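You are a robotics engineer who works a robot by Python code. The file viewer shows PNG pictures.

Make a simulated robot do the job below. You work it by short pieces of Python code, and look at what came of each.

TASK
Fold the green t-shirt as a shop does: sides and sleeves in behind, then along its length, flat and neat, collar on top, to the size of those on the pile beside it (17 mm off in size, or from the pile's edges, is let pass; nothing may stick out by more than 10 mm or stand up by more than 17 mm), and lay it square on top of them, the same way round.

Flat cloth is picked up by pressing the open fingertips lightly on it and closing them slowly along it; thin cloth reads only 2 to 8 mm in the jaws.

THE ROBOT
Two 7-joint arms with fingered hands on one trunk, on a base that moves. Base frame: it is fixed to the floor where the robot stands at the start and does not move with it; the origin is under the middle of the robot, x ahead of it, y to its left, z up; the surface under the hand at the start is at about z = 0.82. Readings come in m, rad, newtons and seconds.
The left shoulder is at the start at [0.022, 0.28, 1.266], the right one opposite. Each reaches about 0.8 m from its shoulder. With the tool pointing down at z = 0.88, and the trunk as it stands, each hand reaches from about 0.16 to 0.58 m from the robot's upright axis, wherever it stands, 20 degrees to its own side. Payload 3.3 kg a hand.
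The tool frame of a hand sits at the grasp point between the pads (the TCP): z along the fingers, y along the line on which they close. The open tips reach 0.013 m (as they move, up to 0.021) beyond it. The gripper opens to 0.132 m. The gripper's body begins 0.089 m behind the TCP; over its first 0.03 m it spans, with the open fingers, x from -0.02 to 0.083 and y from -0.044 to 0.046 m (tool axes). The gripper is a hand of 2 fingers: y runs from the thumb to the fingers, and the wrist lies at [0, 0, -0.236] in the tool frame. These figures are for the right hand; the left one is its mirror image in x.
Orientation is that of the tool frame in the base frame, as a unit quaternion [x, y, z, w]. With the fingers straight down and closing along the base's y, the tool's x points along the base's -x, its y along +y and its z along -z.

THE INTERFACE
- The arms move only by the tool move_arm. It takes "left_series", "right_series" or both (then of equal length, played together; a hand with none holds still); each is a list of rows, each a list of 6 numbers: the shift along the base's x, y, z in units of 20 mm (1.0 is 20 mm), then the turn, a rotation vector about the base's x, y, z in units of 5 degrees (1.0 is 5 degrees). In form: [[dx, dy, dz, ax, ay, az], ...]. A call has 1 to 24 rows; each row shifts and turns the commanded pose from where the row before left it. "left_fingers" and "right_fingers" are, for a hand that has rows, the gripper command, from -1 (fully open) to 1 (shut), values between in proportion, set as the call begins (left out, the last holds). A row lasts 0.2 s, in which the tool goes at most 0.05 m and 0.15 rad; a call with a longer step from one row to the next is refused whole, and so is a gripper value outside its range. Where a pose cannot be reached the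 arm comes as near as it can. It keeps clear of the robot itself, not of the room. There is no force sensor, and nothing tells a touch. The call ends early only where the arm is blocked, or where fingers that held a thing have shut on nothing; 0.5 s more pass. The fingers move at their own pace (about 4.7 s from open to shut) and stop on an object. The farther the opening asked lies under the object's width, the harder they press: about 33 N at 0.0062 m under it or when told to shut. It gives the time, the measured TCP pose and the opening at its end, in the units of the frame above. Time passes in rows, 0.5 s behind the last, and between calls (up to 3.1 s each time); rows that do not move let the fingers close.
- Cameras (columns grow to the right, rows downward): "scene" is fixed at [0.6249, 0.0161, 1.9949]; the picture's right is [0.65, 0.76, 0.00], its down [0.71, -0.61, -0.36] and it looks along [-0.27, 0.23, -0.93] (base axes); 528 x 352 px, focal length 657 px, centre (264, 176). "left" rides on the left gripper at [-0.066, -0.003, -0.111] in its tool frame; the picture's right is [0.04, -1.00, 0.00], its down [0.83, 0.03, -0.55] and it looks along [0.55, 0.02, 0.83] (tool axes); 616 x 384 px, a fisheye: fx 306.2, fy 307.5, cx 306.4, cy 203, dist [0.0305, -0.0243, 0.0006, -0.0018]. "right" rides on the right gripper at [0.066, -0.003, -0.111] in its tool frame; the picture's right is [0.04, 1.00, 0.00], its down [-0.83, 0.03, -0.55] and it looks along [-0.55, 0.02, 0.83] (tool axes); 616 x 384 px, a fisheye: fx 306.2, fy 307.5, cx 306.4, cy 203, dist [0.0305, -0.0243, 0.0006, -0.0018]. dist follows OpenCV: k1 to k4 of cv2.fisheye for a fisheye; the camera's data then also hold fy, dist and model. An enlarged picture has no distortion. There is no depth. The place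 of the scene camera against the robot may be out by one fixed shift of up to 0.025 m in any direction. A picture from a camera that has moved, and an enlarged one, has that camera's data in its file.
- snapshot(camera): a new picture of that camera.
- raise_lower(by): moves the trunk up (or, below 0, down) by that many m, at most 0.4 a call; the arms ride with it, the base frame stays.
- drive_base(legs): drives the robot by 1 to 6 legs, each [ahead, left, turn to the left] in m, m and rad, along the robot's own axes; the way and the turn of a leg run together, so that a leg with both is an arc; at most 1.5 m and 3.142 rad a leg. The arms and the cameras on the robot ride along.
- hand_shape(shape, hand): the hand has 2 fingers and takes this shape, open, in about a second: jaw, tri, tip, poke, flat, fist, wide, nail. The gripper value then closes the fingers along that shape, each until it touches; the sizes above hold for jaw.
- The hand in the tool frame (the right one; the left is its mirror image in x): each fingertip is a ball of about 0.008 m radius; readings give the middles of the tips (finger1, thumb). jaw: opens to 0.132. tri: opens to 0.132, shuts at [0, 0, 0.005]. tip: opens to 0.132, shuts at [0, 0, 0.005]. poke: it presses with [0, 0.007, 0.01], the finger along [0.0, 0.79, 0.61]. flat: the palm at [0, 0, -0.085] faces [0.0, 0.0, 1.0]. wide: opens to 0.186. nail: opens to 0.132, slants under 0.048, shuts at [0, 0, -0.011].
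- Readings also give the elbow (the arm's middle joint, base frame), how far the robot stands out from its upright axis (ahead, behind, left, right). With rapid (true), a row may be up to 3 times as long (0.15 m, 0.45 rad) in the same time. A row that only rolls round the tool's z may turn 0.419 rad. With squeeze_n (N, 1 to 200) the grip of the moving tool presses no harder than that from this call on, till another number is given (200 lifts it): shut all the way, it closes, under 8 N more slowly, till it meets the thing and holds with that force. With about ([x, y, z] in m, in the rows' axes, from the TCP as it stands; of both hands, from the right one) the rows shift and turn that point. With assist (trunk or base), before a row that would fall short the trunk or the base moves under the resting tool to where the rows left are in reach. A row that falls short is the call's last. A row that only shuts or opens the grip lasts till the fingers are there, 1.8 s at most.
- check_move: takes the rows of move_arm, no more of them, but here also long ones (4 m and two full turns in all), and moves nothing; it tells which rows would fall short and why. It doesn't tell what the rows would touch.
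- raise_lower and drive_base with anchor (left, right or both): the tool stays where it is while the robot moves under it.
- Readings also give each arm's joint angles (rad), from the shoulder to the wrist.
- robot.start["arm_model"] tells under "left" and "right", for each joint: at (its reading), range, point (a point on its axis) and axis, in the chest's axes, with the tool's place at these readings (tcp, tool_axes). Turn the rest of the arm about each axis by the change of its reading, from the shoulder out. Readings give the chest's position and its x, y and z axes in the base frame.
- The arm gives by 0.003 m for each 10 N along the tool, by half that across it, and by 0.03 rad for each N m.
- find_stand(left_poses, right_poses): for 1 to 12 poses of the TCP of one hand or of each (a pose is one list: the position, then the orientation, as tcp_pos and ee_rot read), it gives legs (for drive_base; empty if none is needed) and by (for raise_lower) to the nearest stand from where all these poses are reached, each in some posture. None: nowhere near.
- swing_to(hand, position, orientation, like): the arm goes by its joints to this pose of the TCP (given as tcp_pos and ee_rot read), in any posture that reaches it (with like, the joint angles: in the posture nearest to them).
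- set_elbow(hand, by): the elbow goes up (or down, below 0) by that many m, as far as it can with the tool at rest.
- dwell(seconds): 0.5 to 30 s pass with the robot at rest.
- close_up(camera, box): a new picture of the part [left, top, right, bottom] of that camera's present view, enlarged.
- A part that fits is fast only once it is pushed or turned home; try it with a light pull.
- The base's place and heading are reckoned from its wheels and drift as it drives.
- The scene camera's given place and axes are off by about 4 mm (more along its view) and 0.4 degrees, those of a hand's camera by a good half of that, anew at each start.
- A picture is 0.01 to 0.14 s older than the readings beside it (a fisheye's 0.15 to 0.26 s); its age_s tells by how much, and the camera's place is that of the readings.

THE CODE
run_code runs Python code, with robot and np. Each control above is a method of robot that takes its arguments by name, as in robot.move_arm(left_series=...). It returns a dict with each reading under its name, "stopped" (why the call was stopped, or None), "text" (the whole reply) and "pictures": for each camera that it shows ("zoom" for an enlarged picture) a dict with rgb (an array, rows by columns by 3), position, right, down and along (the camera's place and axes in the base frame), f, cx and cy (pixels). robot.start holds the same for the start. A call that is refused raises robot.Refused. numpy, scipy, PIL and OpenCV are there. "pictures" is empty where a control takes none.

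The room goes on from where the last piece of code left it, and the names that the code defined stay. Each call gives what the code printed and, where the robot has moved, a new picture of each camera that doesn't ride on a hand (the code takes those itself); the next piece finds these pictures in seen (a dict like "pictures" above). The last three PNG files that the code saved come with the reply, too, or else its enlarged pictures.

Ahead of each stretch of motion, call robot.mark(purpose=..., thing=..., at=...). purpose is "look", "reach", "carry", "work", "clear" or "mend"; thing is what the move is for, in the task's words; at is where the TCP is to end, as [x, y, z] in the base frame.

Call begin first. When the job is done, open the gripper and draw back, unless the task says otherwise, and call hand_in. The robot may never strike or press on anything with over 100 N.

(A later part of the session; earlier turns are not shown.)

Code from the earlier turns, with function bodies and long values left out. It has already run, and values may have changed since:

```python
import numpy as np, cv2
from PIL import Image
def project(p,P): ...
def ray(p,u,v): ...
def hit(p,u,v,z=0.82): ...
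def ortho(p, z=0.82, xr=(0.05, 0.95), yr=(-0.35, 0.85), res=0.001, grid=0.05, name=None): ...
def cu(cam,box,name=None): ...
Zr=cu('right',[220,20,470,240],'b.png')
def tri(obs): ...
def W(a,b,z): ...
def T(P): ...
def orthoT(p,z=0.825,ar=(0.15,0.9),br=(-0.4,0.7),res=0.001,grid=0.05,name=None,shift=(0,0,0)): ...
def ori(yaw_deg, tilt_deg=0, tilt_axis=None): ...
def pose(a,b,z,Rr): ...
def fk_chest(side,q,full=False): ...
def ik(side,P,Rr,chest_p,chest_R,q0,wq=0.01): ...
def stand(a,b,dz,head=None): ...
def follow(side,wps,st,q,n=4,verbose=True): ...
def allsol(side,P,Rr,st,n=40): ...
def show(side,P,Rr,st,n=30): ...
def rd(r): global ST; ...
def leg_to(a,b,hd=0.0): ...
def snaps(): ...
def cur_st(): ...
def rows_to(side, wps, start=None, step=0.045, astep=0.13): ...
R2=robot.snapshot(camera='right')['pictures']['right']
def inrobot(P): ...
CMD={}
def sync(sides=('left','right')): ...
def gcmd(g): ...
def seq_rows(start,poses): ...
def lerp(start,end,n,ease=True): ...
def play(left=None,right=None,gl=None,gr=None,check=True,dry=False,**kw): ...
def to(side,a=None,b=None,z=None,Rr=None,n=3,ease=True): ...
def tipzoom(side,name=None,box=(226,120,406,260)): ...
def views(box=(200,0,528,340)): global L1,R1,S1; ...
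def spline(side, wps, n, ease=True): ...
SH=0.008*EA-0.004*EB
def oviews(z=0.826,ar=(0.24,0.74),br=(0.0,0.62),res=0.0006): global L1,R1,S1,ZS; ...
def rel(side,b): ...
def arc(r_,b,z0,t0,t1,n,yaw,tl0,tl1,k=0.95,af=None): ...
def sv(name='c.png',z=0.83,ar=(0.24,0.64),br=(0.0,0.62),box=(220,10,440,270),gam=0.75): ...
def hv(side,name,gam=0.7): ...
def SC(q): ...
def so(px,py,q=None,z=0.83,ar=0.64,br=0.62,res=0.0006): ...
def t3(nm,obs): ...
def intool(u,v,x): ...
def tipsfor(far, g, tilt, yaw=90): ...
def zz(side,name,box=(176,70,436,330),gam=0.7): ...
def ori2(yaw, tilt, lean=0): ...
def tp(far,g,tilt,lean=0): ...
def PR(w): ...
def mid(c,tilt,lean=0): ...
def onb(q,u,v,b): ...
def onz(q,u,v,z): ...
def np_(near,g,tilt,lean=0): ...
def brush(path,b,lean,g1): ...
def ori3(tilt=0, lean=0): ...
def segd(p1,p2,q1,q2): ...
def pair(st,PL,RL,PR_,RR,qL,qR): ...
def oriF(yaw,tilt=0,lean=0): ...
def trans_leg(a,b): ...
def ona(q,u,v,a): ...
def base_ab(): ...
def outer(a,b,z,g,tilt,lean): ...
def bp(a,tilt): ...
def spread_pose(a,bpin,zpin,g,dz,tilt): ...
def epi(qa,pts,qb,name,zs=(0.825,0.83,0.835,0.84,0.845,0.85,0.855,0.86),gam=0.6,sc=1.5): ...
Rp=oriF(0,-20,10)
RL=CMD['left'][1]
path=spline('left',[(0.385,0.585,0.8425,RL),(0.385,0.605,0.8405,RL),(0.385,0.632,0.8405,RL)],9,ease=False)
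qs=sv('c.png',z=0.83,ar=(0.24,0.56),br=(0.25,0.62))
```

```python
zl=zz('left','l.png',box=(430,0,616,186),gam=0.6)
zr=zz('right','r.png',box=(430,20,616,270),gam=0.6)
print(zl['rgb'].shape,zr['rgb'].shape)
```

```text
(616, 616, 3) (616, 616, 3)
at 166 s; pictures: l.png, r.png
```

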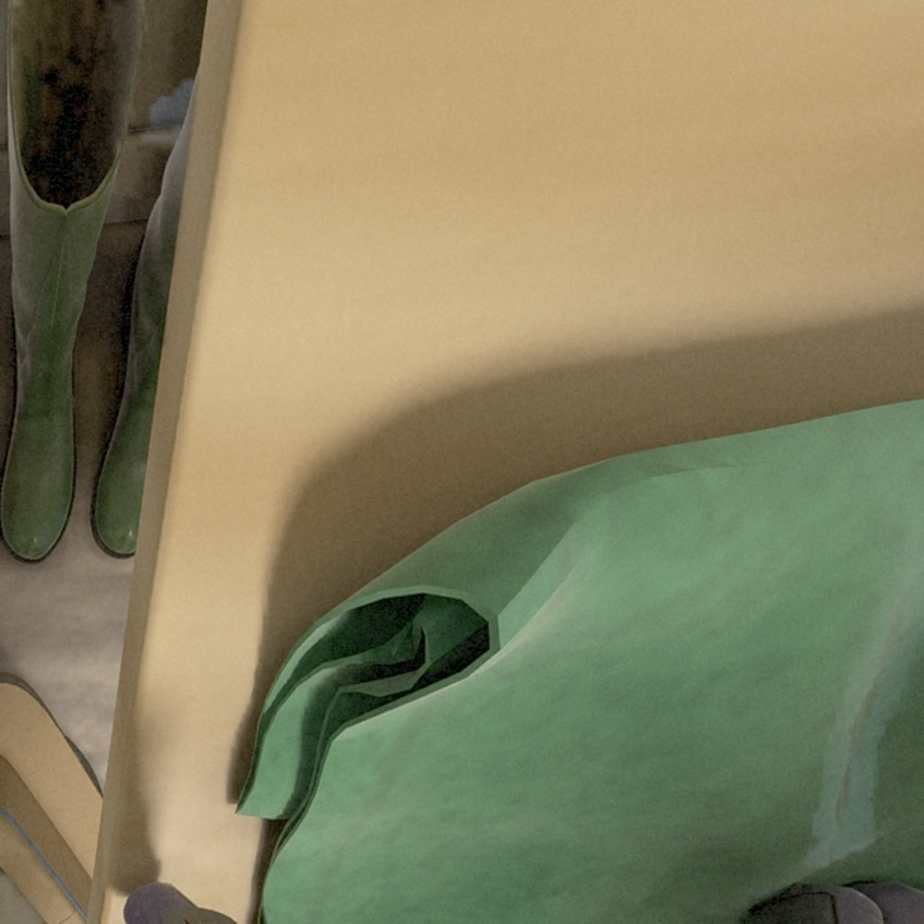

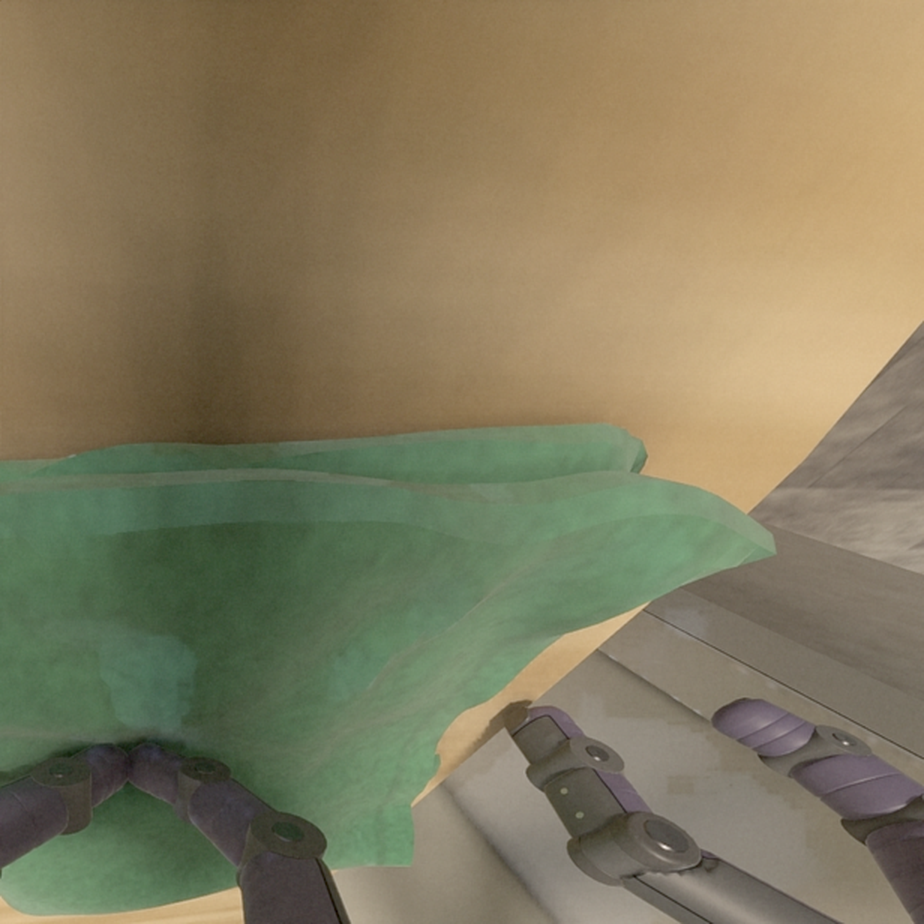

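```python
def sc_obs(a,b,z=0.83):
    uv=project(qs,np.array([W(a,b,z)+np.asarray(SH)]))[0]
    q=dict(qs); q['position']=np.asarray(qs['position'])-np.asarray(SH)
    return (q,uv[0],uv[1])
t3('far peak',[(zl,495/1.5,635/1.5),sc_obs(0.451,0.582)])
t3('far flap corner',[(zl,240/1.5,810/1.5),sc_obs(0.409,0.568)])
t3('near peak',[(zr,775/1.5,550/1.5),sc_obs(0.302,0.561)])
for p in [(330,620),(420,588),(600,460),(335,740)]:
    print(p,[onz(zl,p[0]/1.5,p[1]/1.5,z)[:2] for z in (0.825,0.835,0.845,0.855)])
for p in [(775,550),(690,490),(640,450),(610,425),(400,480)]:
    print(p,[onz(zr,p[0]/1.5,p[1]/1.5,z)[:2] for z in (0.825,0.835,0.845,0.855)])
```

```text
far peak [0.4533 0.5562 0.8675] [0.0018 0.0018]
far flap corner [0.412  0.5653 0.8326] [0.0026 0.0026]
near peak [0.3079 0.5456 0.8523] [0.0007 0.0007]
(330, 620) [array([0.4531, 0.5551]), array([0.4534, 0.5608]), array([0.4536, 0.5664]), array([0.4539, 0.5721])]
(420, 588) [array([0.4577, 0.5394]), array([0.4576, 0.5464]), array([0.4575, 0.5533]), array([0.4574, 0.5602])]
(600, 460) [array([0.4747, 0.5179]), array([0.4732, 0.5266]), array([0.4717, 0.5353]), array([0.4702, 0.5439])]
(335, 740) [array([0.4289, 0.544 ]), array([0.4311, 0.5505]), array([0.4334, 0.5571]), array([0.4356, 0.5636])]
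(775, 550) [array([0.3199, 0.6069]), array([0.3157, 0.5841]), array([0.3115, 0.5614]), array([0.3073, 0.5386])]
(690, 490) [array([0.3052, 0.5517]), array([0.3026, 0.5348]), array([0.3   , 0.5179]), array([0.2973, 0.501 ])]
(640, 450) [array([0.2979, 0.5258]), array([0.296 , 0.5116]), array([0.2941, 0.4975]), array([0.2923, 0.4833])]
(610, 425) [array([0.2939, 0.5124]), array([0.2925, 0.4996]), array([0.291 , 0.4869]), array([0.2896, 0.4741])]
(400, 480) [array([0.3034, 0.4683]), array([0.3009, 0.4602]), array([0.2985, 0.4521]), array([0.2961, 0.444 ])]
at 166 s; pictures: none, as the robot has not moved
```

```python
Rq=oriF(0,5,-4)
robot.mark(purpose='work',thing='green t-shirt (press the hem corners flat)',at=W(0.466,0.5275,0.8365).tolist())
path=spline('left',[(0.39,0.625,0.875,RL),(0.42,0.575,0.897,Rq),(0.443,0.532,0.893,Rq),(0.452,0.5275,0.872,Rq),(0.466,0.5275,0.8365,Rq)],17)
r=play(left=path,gl=0.03)
ql=hv('left','l.png'); qr=hv('right','r.png'); qs=sv('c.png',z=0.83,ar=(0.24,0.56),br=(0.25,0.62))
```

```text
left abz [0.465  0.5288 0.839 ] gap 0.0298 z-> [-0.09 -0.07 -0.99] y-> [ 0.    1.   -0.07] q [ 1.79  0.62 -2.17  1.95 -0.95 -0.   -0.92] elbow [0.57 0.71 1.24]
right abz [0.3814 0.4077 0.8406] gap 0.0019 z-> [ 0.35  0.16 -0.92] y-> [-0.    0.99  0.17] q [ 1.54 -0.21 -1.91  1.15 -0.85  0.08  0.49] elbow [0.09 0.32 1.19]
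base [0.0637 0.6748] head -54.21 chest [0.071 0.671 1.21 ] t 170.2
  left meas-cmd [-0.001   0.0013  0.0025] tips [[0.4643, 0.5504, 0.8317], [0.4642, 0.5046, 0.8356]] tool [[0.0003, 0.0221, 0.0058], [0.0003, -0.0239, 0.0052]]
at 170 s; pictures: scene, l.png, r.png, c.png
```

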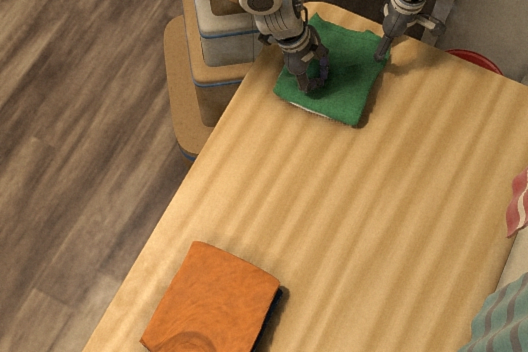

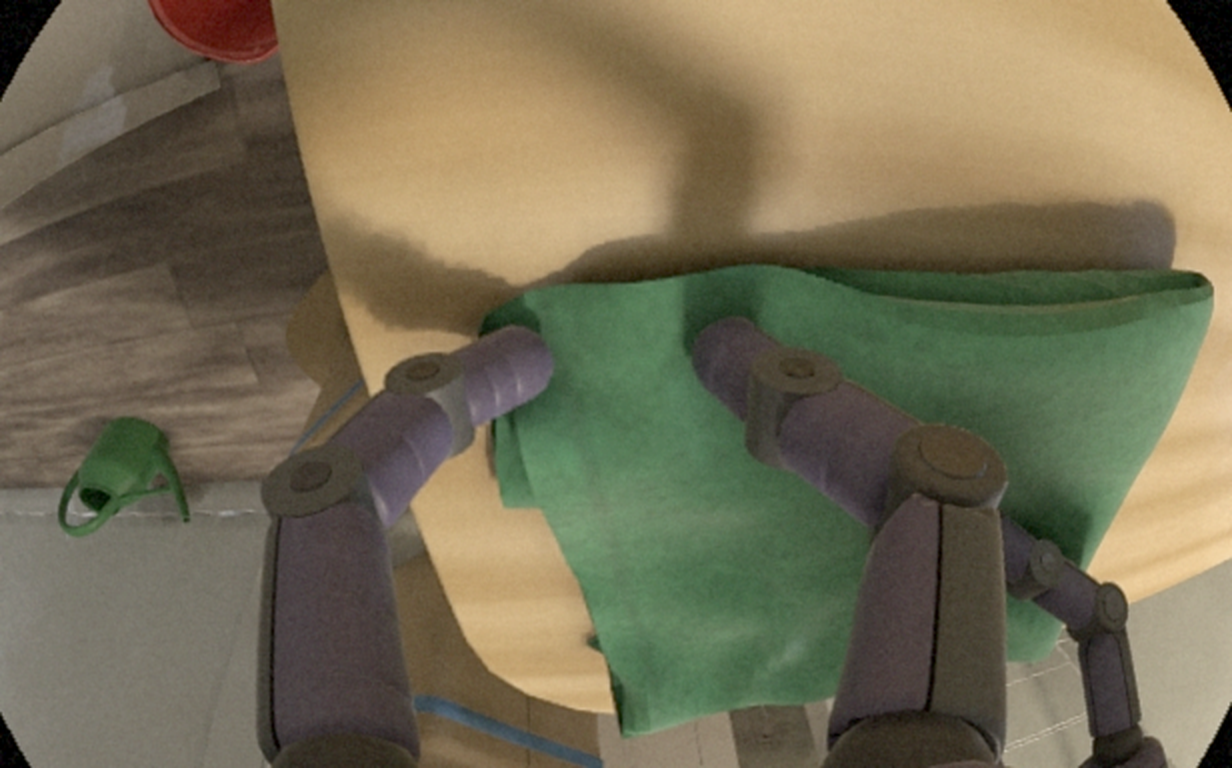

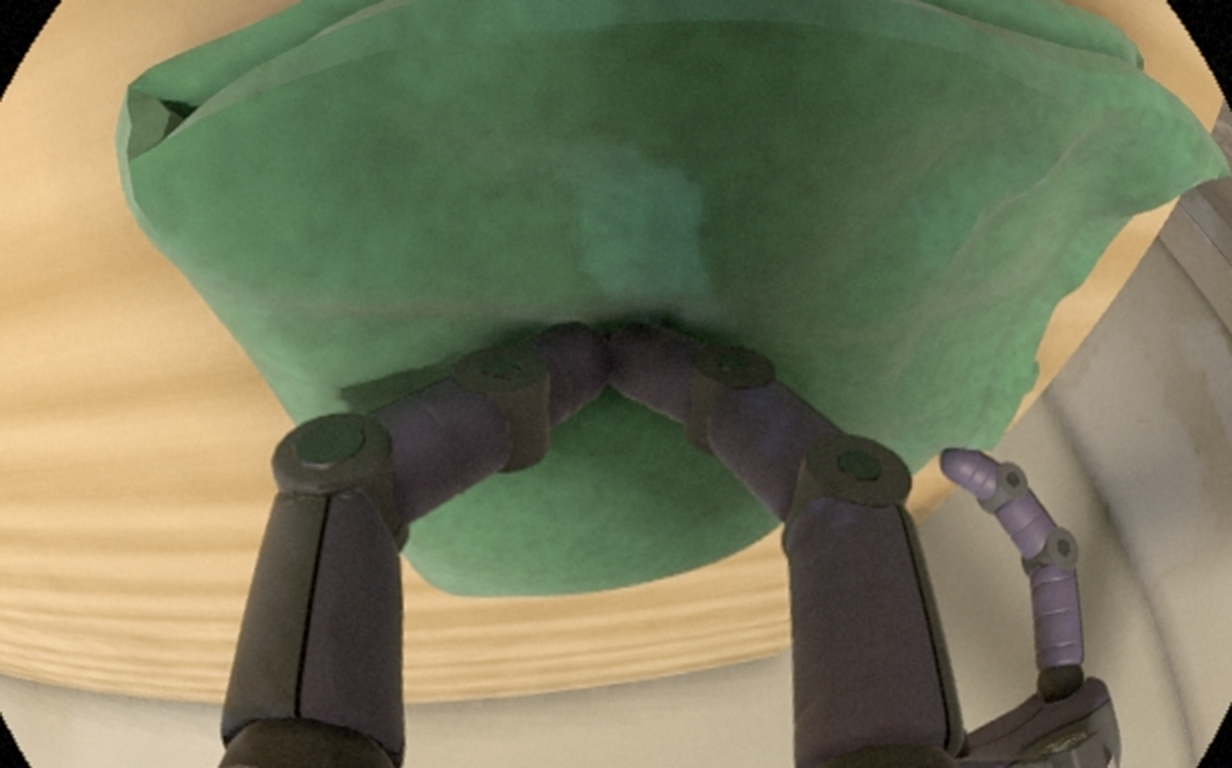

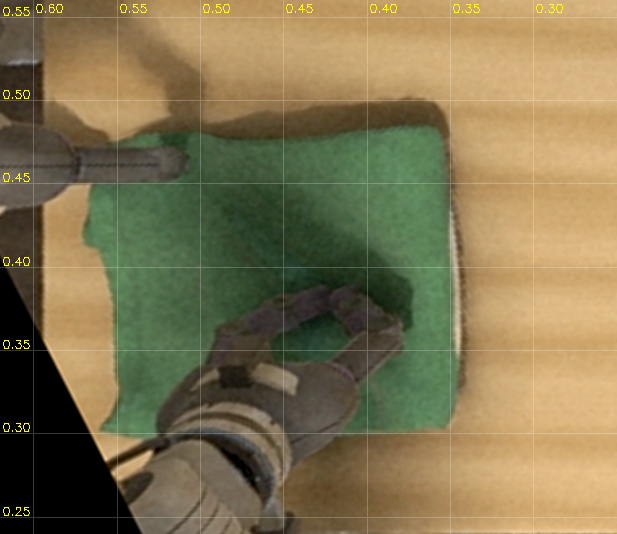

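```python
Rq2=oriF(0,3,-4)
robot.mark(purpose='work',thing='green t-shirt (press the hem corners flat)',at=W(0.312,0.516,0.837).tolist())
path=spline('left',[(0.463,0.5275,0.862,Rq),(0.42,0.525,0.882,Rq),(0.345,0.518,0.886,Rq2),(0.318,0.515,0.872,Rq2),(0.312,0.516,0.837,Rq2)],13)
r=play(left=path)
ql=hv('left','l.png'); qr=hv('right','r.png'); qs=sv('c.png',z=0.83,ar=(0.24,0.56),br=(0.25,0.62))
```

```text
left abz [0.3111 0.5174 0.8388] gap 0.0305 z-> [-0.05 -0.08 -1.  ] y-> [-0.    1.   -0.08] q [ 1.73  0.15 -2.07  2.13 -1.02 -0.18 -0.29] elbow [0.49 0.6  1.24]
right abz [0.3814 0.4076 0.8406] gap 0.0019 z-> [ 0.35  0.16 -0.92] y-> [-0.    0.99  0.17] q [ 1.54 -0.21 -1.92  1.14 -0.85  0.08  0.49] elbow [0.09 0.32 1.19]
base [0.0637 0.6748] head -54.21 chest [0.071 0.67  1.212] t 173.3
  left meas-cmd [-0.0009  0.0014  0.0018] tips [[0.3109, 0.5397, 0.8318], [0.3106, 0.4931, 0.8354]] tool [[-0.0002, 0.0228, 0.0053], [0.0003, -0.0239, 0.0052]]
at 173 s; pictures: scene, l.png, r.png, c.png
```

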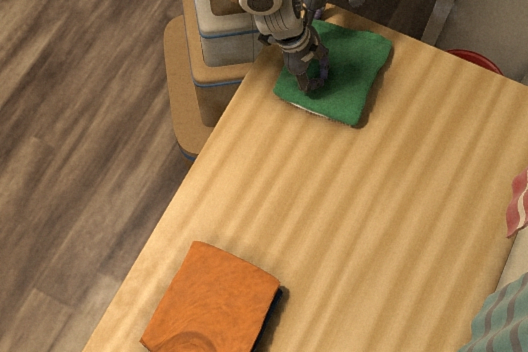

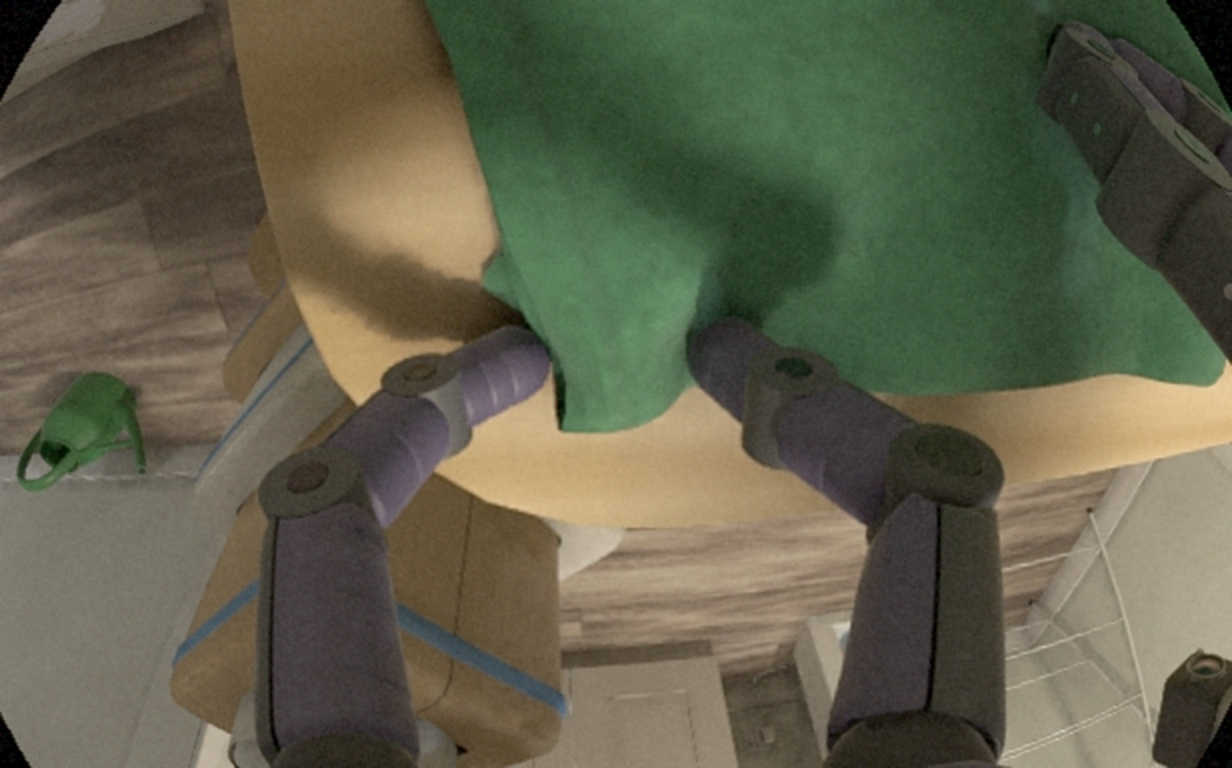

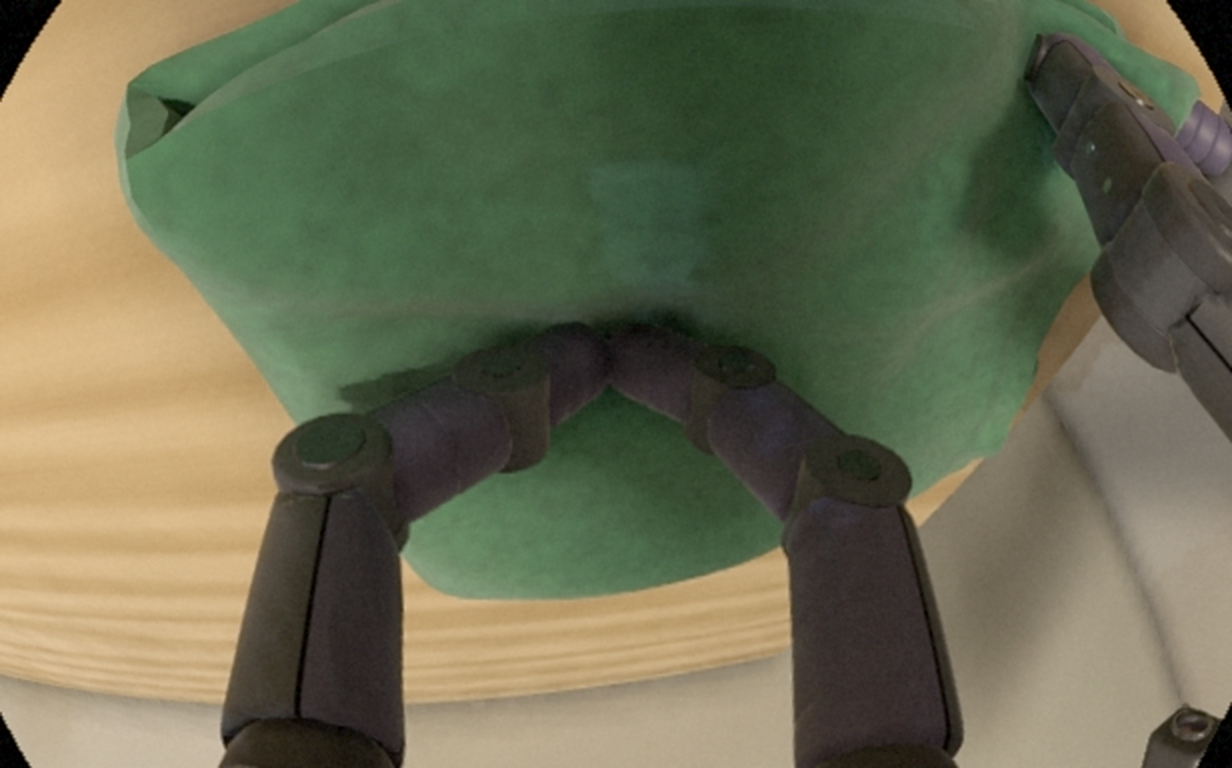

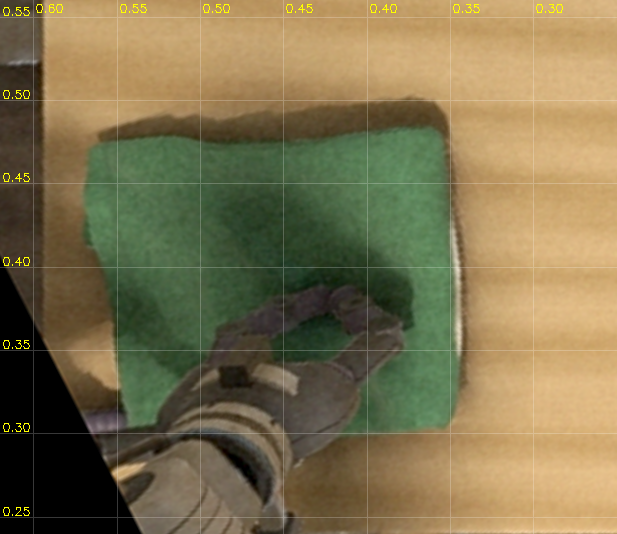

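```python
RLh=oriF(0,-5); RRh=oriF(0,-15)
robot.mark(purpose='reach',thing='green t-shirt (both ends of the length fold)',at=W(0.46,0.355,0.895).tolist())
pl=spline('left',[(0.314,0.517,0.868,Rq2),(0.36,0.515,0.895,Rq2),(0.44,0.46,0.903,RLh),(0.46,0.355,0.897,RLh)],13)
pr=spline('right',[(0.376,0.405,0.868,Rp),(0.34,0.375,0.895,oriF(0,-17,4)),(0.318,0.355,0.897,RRh)],9)
r=play(left=pl,right=pr,gl=0.032,gr=0.032)
ql=hv('left','l.png'); qr=hv('right','r.png'); qs=sv('c.png',z=0.83,ar=(0.24,0.56),br=(0.25,0.62))
```

```text
left abz [0.4601 0.3561 0.8974] gap 0.0324 z-> [ 0.09 -0.   -1.  ] y-> [ 0.  1. -0.] q [ 1.83 -0.08 -2.23  1.05 -1.12  0.46 -1.03] elbow [0.44 0.56 1.26]
right abz [0.3176 0.3548 0.8966] gap 0.0331 z-> [ 0.26 -0.   -0.97] y-> [0. 1. 0.] q [ 1.75 -0.06 -1.88  1.48 -1.05  0.04  0.63] elbow [0.06 0.29 1.25]
base [0.0637 0.6748] head -54.21 chest [0.071 0.669 1.21 ] t 177.0
  left meas-cmd [0.0001 0.0011 0.0004] tips [[0.4612, 0.3803, 0.8932], [0.4607, 0.3325, 0.8939]] tool [[-0.0006, 0.0242, 0.0042], [-0.0003, -0.0236, 0.0036]]
  right meas-cmd [-0.0004 -0.0002 -0.0004] tips [[0.3186, 0.3794, 0.8918], [0.3191, 0.3299, 0.8928]] tool [[0.0003, 0.0246, 0.0049], [-0.0005, -0.0249, 0.0041]]
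at 177 s; pictures: scene, l.png, r.png, c.png
```

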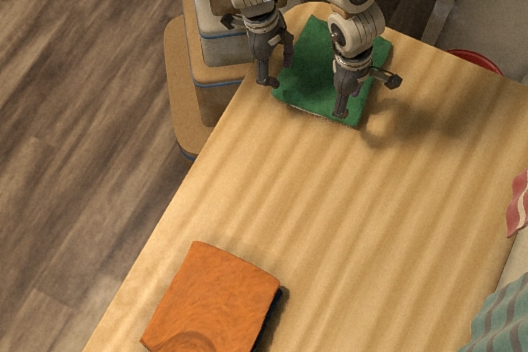

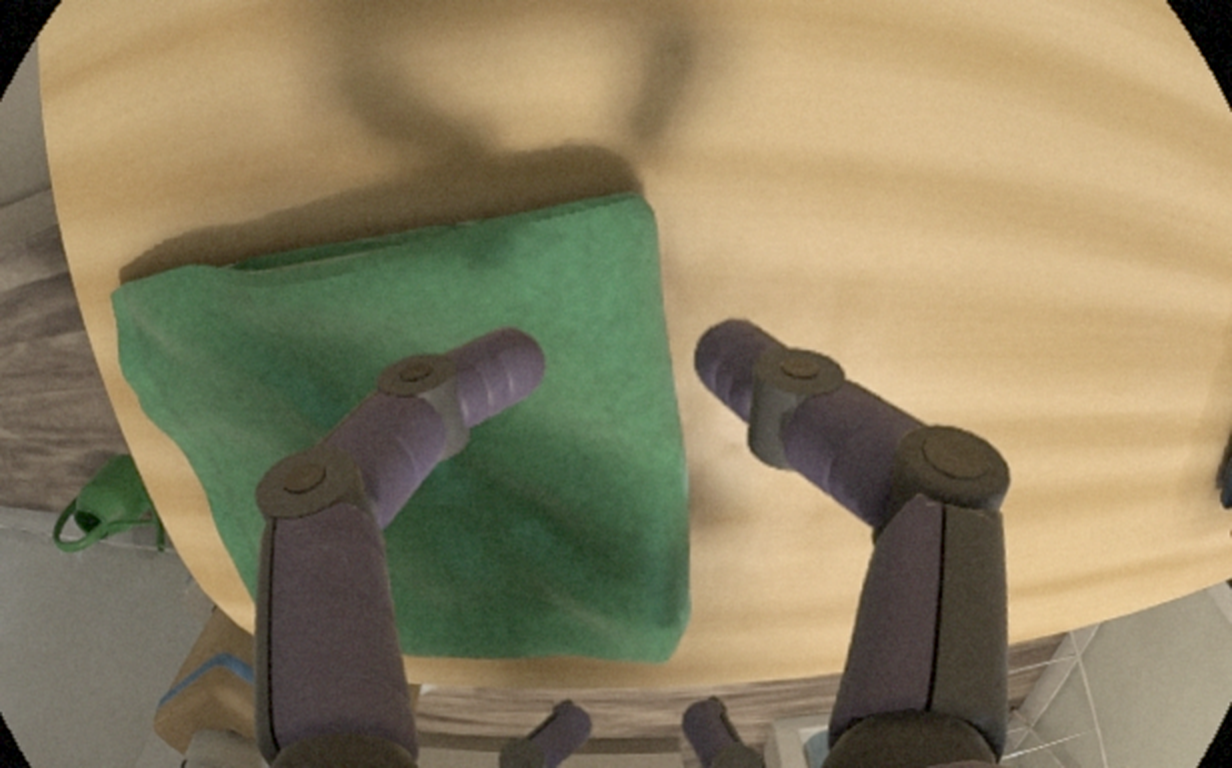

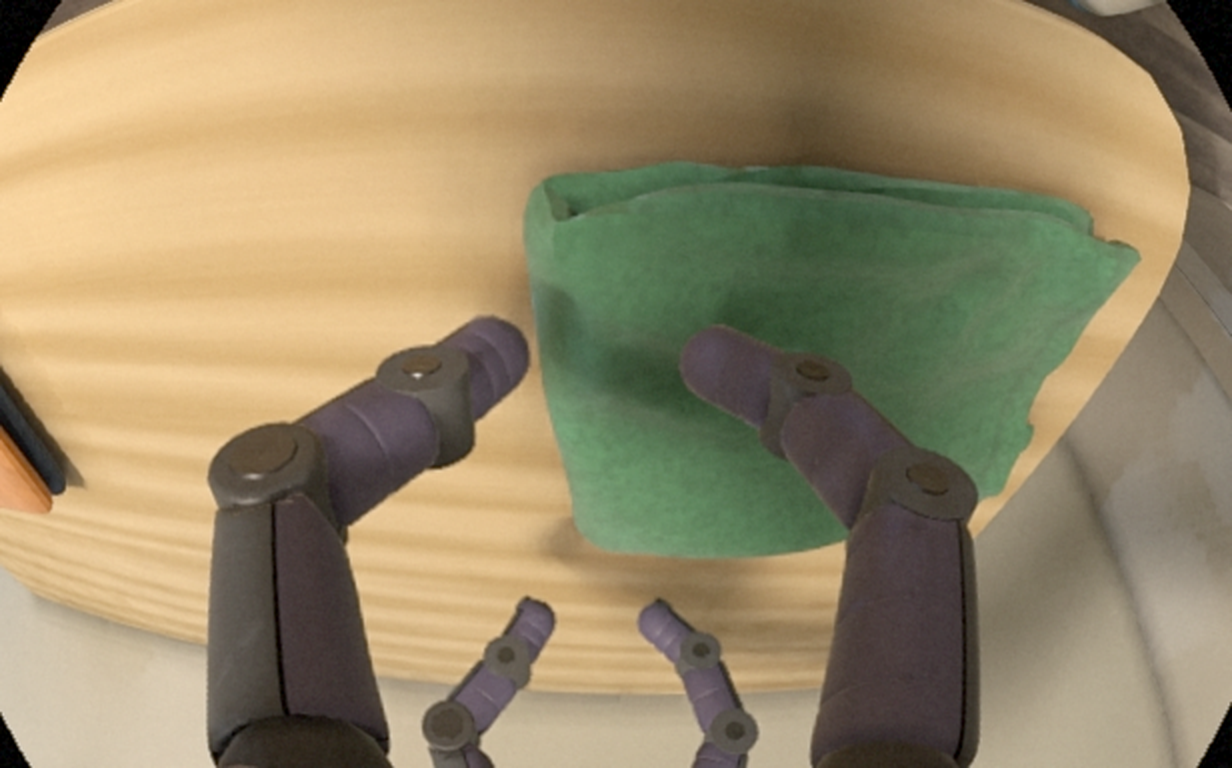

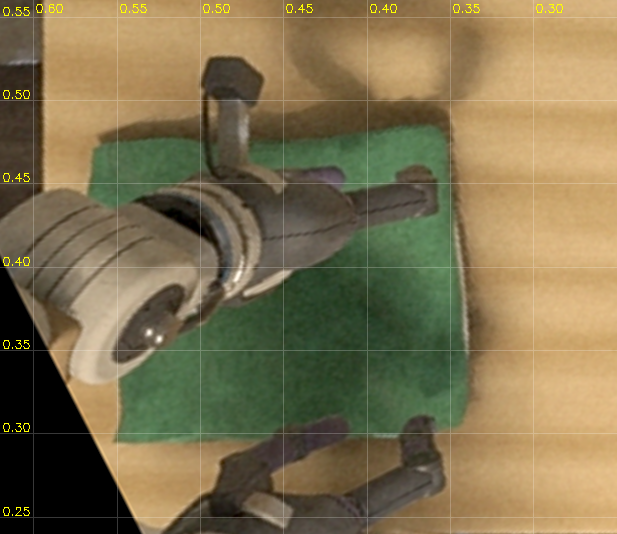

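```python
zr=zz('right','r.png',box=(230,40,370,180),gam=0.6)
zr2=zz('right','r2.png',box=(470,60,600,250),gam=0.6)
zl=zz('left','l.png',box=(230,50,370,190),gam=0.6)
print(T(zl['position']),T(zr['position']))
```

```text
[0.5158784  0.35391626 1.0143    ] [0.22433417 0.35275788 0.9864    ]
at 177 s; pictures: r.png, r2.png, l.png
```

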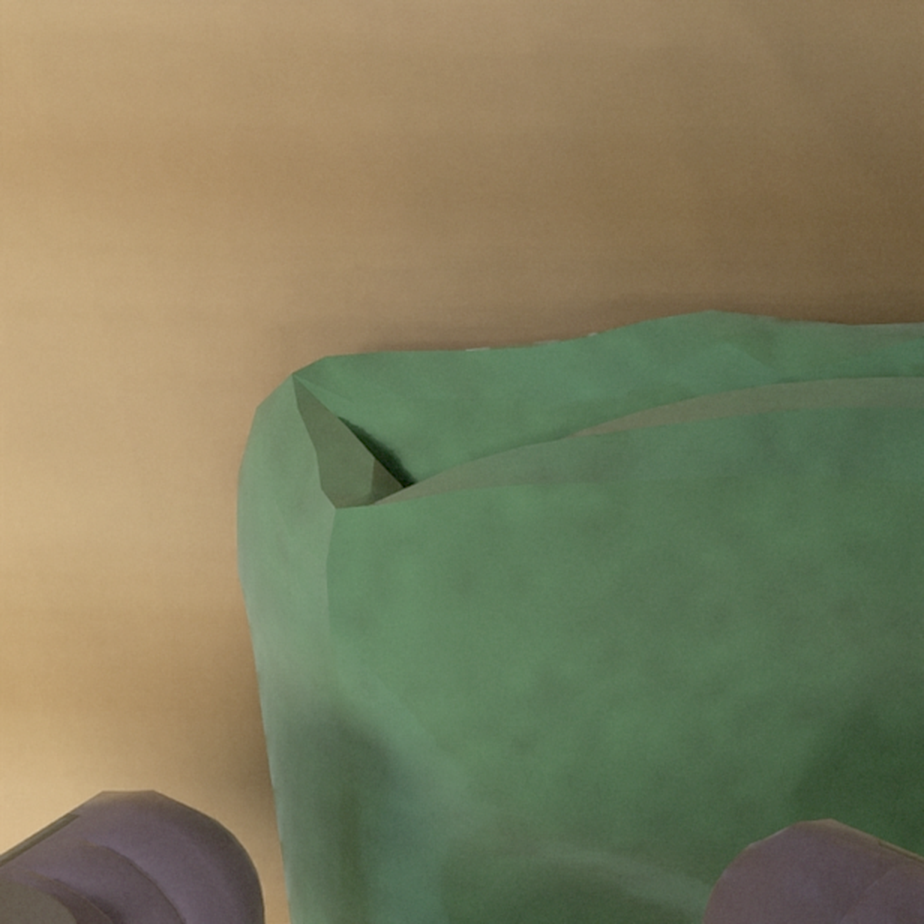

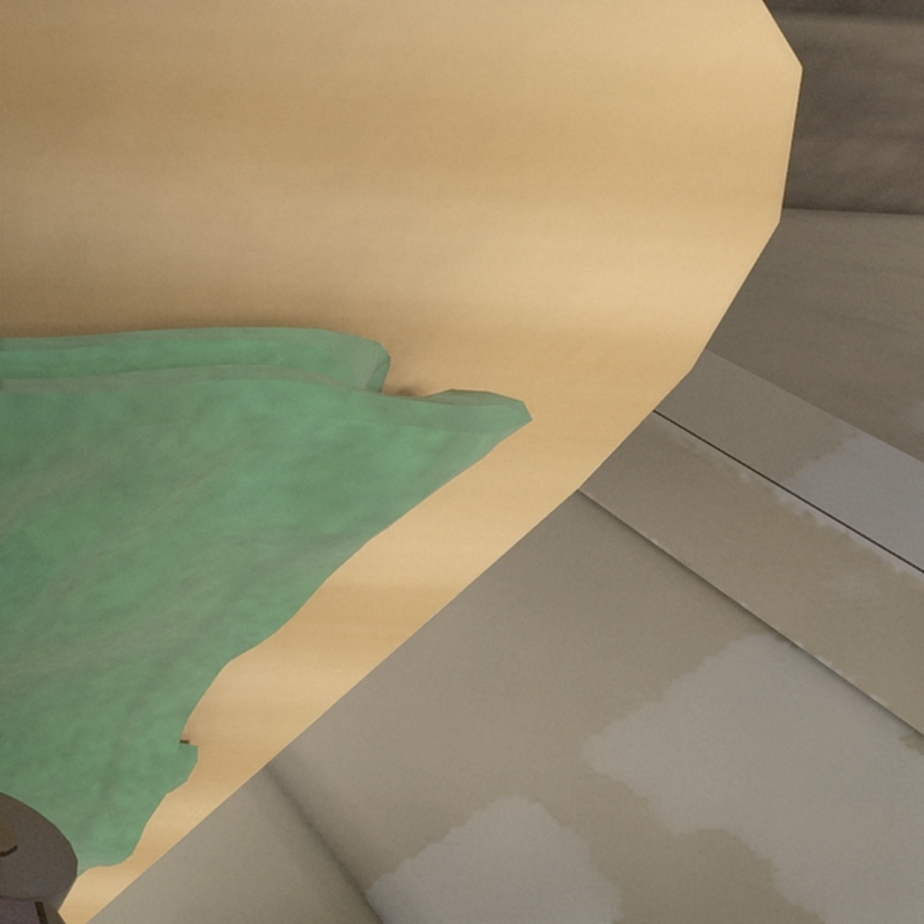

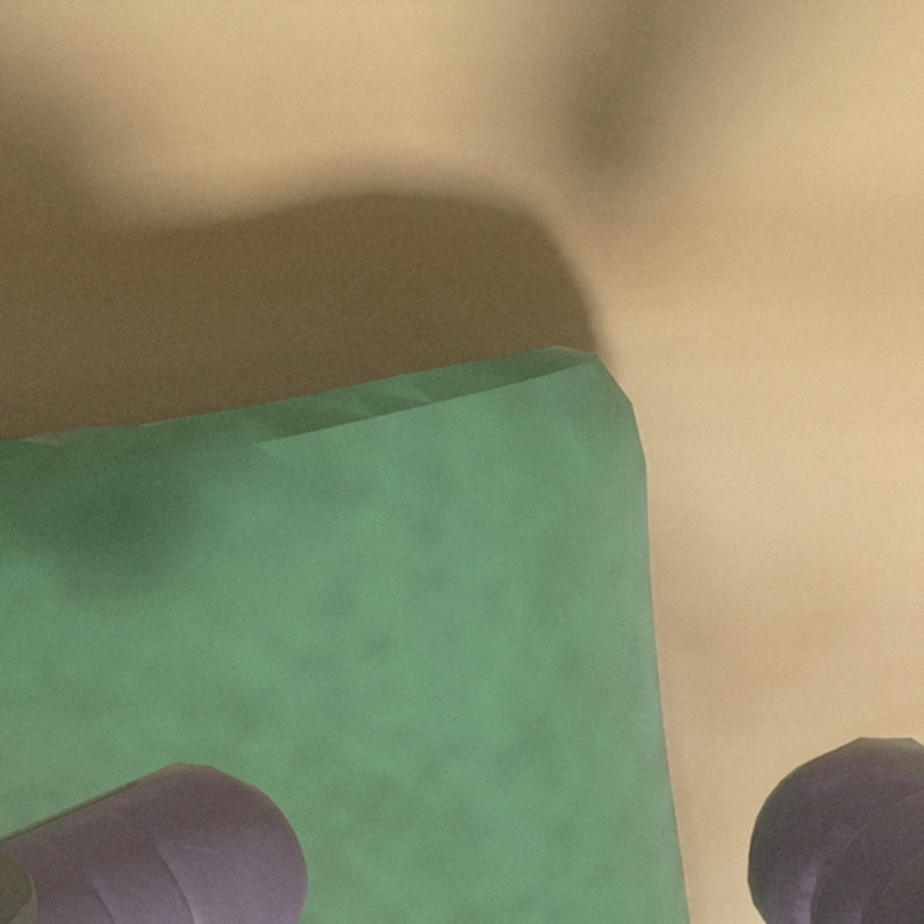

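```python
def pts(q,L,zs=(0.825,0.835,0.845,0.855),sc=1.5):
    for nm,u,v in L: print(nm,[onz(q,u/sc,v/sc,z)[:2].round(3).tolist() for z in zs])
print('right zoom');pts(zr,[('loop bottom corner',295,375),('loop top corner',338,506),('apex near',238,490),('apex',262,700),('apex2',288,900),('bottom edge',470,350),('top edge',700,420)])
print('right hem');pts(zr2,[('shoulder',388,358),('hem corner',530,418),('hem mid',300,600),('flap far',196,748),('hem far',130,860)])
print('left zoom');pts(zl,[('corner',594,354),('apex',645,470),('apex2',662,700),('apex3',686,900),('edge',300,395),('top edge',300,432)])
print('left full');pts(ql,[('hem far corner',112,294),('shoulder?',235,267),('fold near corner',668,660),('apex',690,600),('apex',686,470)],sc=2)
print('right full');pts(qr,[('fold far corner',590,545),('apex',565,480)],sc=2)
t3('far top corner',[(zl,600/1.5,365/1.5),(qr,600/2,549/2)])
t3('near top corner',[(zr,338/1.5,506/1.5),(ql,660/2,660/2)])
```

```text
right zoom
loop bottom corner [[0.309, 0.334], [0.304, 0.335], [0.299, 0.336], [0.293, 0.338]]
loop top corner [[0.323, 0.338], [0.317, 0.339], [0.311, 0.34], [0.305, 0.34]]
apex near [[0.322, 0.328], [0.316, 0.329], [0.31, 0.331], [0.304, 0.332]]
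apex [[0.348, 0.328], [0.34, 0.33], [0.332, 0.331], [0.325, 0.333]]
apex2 [[0.378, 0.33], [0.369, 0.331], [0.359, 0.332], [0.35, 0.334]]
bottom edge [[0.306, 0.351], [0.301, 0.351], [0.296, 0.351], [0.291, 0.351]]
top edge [[0.312, 0.373], [0.307, 0.372], [0.301, 0.371], [0.296, 0.369]]
right hem
shoulder [[0.299, 0.524], [0.294, 0.514], [0.29, 0.503], [0.285, 0.492]]
hem corner [[0.31, 0.561], [0.304, 0.548], [0.299, 0.536], [0.294, 0.523]]
hem mid [[0.357, 0.551], [0.349, 0.539], [0.341, 0.526], [0.332, 0.514]]
flap far [[0.411, 0.562], [0.4, 0.549], [0.388, 0.536], [0.377, 0.523]]
hem far [[0.469, 0.577], [0.454, 0.563], [0.438, 0.549], [0.423, 0.535]]
left zoom
corner [[0.486, 0.347], [0.487, 0.347], [0.489, 0.347], [0.49, 0.348]]
apex [[0.474, 0.342], [0.476, 0.342], [0.478, 0.343], [0.481, 0.344]]
apex2 [[0.449, 0.34], [0.453, 0.341], [0.456, 0.341], [0.46, 0.342]]
apex3 [[0.425, 0.337], [0.43, 0.338], [0.435, 0.339], [0.44, 0.34]]
edge [[0.483, 0.376], [0.485, 0.375], [0.486, 0.374], [0.488, 0.373]]
top edge [[0.479, 0.377], [0.481, 0.375], [0.483, 0.374], [0.485, 0.373]]
left full
hem far corner [[0.473, 0.56], [0.475, 0.549], [0.478, 0.538], [0.48, 0.528]]
shoulder? [[0.475, 0.491], [0.477, 0.484], [0.479, 0.477], [0.481, 0.47]]
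fold near corner [[0.271, 0.338], [0.284, 0.339], [0.297, 0.339], [0.31, 0.34]]
apex [[0.314, 0.329], [0.324, 0.33], [0.335, 0.331], [0.346, 0.333]]
apex [[0.384, 0.332], [0.391, 0.333], [0.398, 0.335], [0.405, 0.336]]
right full
fold far corner [[0.521, 0.349], [0.502, 0.35], [0.484, 0.35], [0.466, 0.35]]
apex [[0.459, 0.337], [0.444, 0.338], [0.43, 0.339], [0.415, 0.34]]
far top corner [0.4878 0.3507 0.8452] [0.0039 0.0039]
near top corner [0.3062 0.3418 0.8523] [0.0016 0.0016]
at 177 s; pictures: none, as the robot has not moved
```

```python
import os,glob
print(sorted(glob.glob('*.png'),key=os.path.getmtime))
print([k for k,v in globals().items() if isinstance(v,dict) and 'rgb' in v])
z1=zz('right','r.png',box=(0,170,80,290),gam=0.6)
z2=zz('scene','s.png',box=(130,220,300,352),gam=0.7)
print(z1['rgb'].shape,z2['rgb'].shape)
```

```text
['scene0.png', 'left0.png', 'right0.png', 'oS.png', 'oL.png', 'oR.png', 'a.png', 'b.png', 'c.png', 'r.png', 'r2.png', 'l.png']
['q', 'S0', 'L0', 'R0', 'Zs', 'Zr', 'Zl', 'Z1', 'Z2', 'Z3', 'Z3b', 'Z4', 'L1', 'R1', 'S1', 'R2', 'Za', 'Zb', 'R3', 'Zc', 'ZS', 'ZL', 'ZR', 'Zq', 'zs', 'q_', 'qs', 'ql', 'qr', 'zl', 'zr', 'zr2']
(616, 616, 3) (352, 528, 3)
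at 177 s; pictures: r.png, s.png
```

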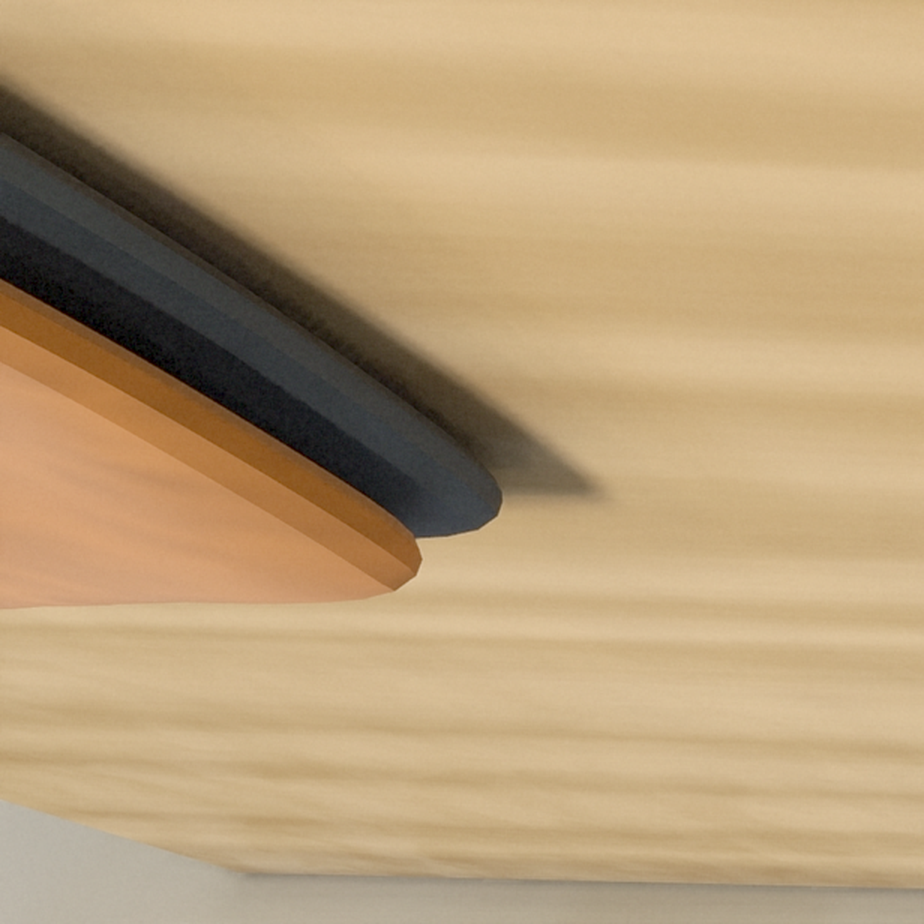

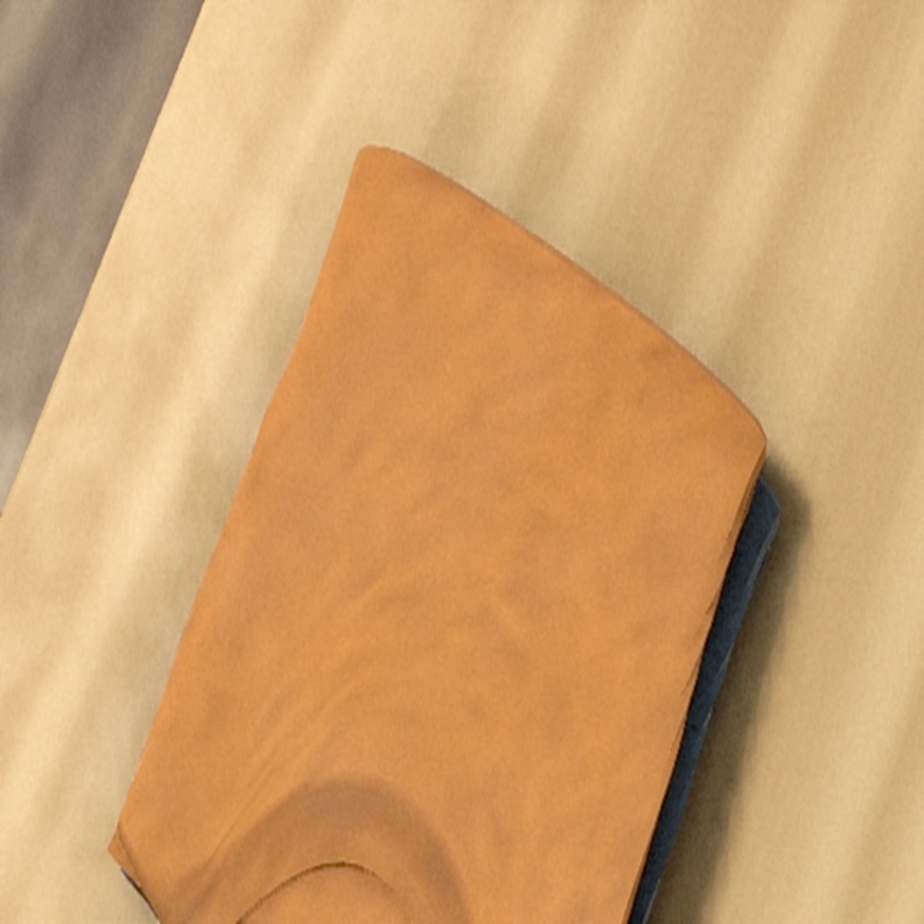

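```python
names=['R0','Zr','Z1','Z2','Z3','Z3b','Z4','R1','R2','Za','Zb','R3','Zc','ZR','Zq','ZL']
tiles=[]
for n in names:
    im=Image.fromarray((255*(globals()[n]['rgb']/255.)**0.7).astype(np.uint8)); im.thumbnail((330,330))
    t=np.zeros((330,330,3),np.uint8); a=np.array(im); t[:a.shape[0],:a.shape[1]]=a; cv2.putText(t,n,(5,20),0,0.7,(255,255,0),2); tiles.append(t)
Image.fromarray(np.vstack([np.hstack(tiles[i*4:i*4+4]) for i in range(4)])).save('a.png')
```

```text
at 177 s; pictures: a.png
```

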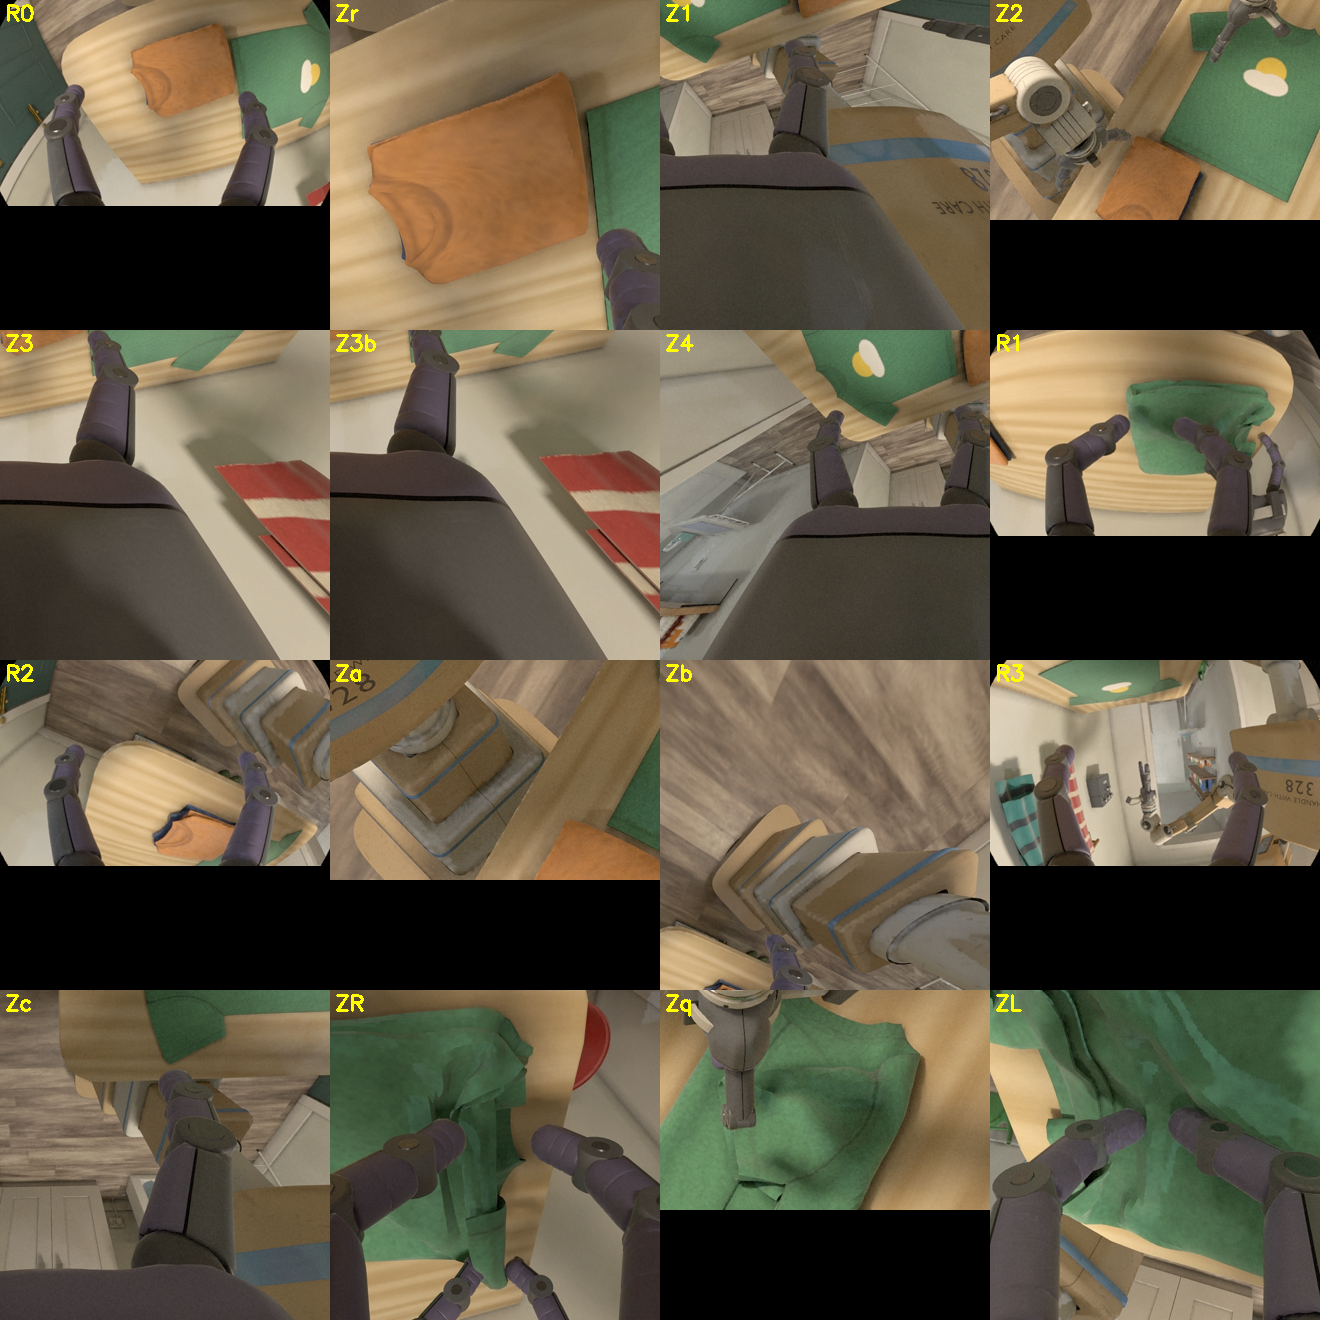

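```python
q=dict(Zr); q['rgb']=(255*(Zr['rgb']/255.)**0.8).astype(np.uint8)
orthoT(q,z=0.853,ar=(0.28,0.55),br=(-0.25,0.07),res=0.0003,grid=0.02,name='a.png')
im=Image.fromarray((255*(R2['rgb']/255.)**0.7).astype(np.uint8)).crop((290,250,470,384)).resize((1080,804),Image.LANCZOS); im.save('b.png')
```

```text
at 177 s; pictures: a.png, b.png
```

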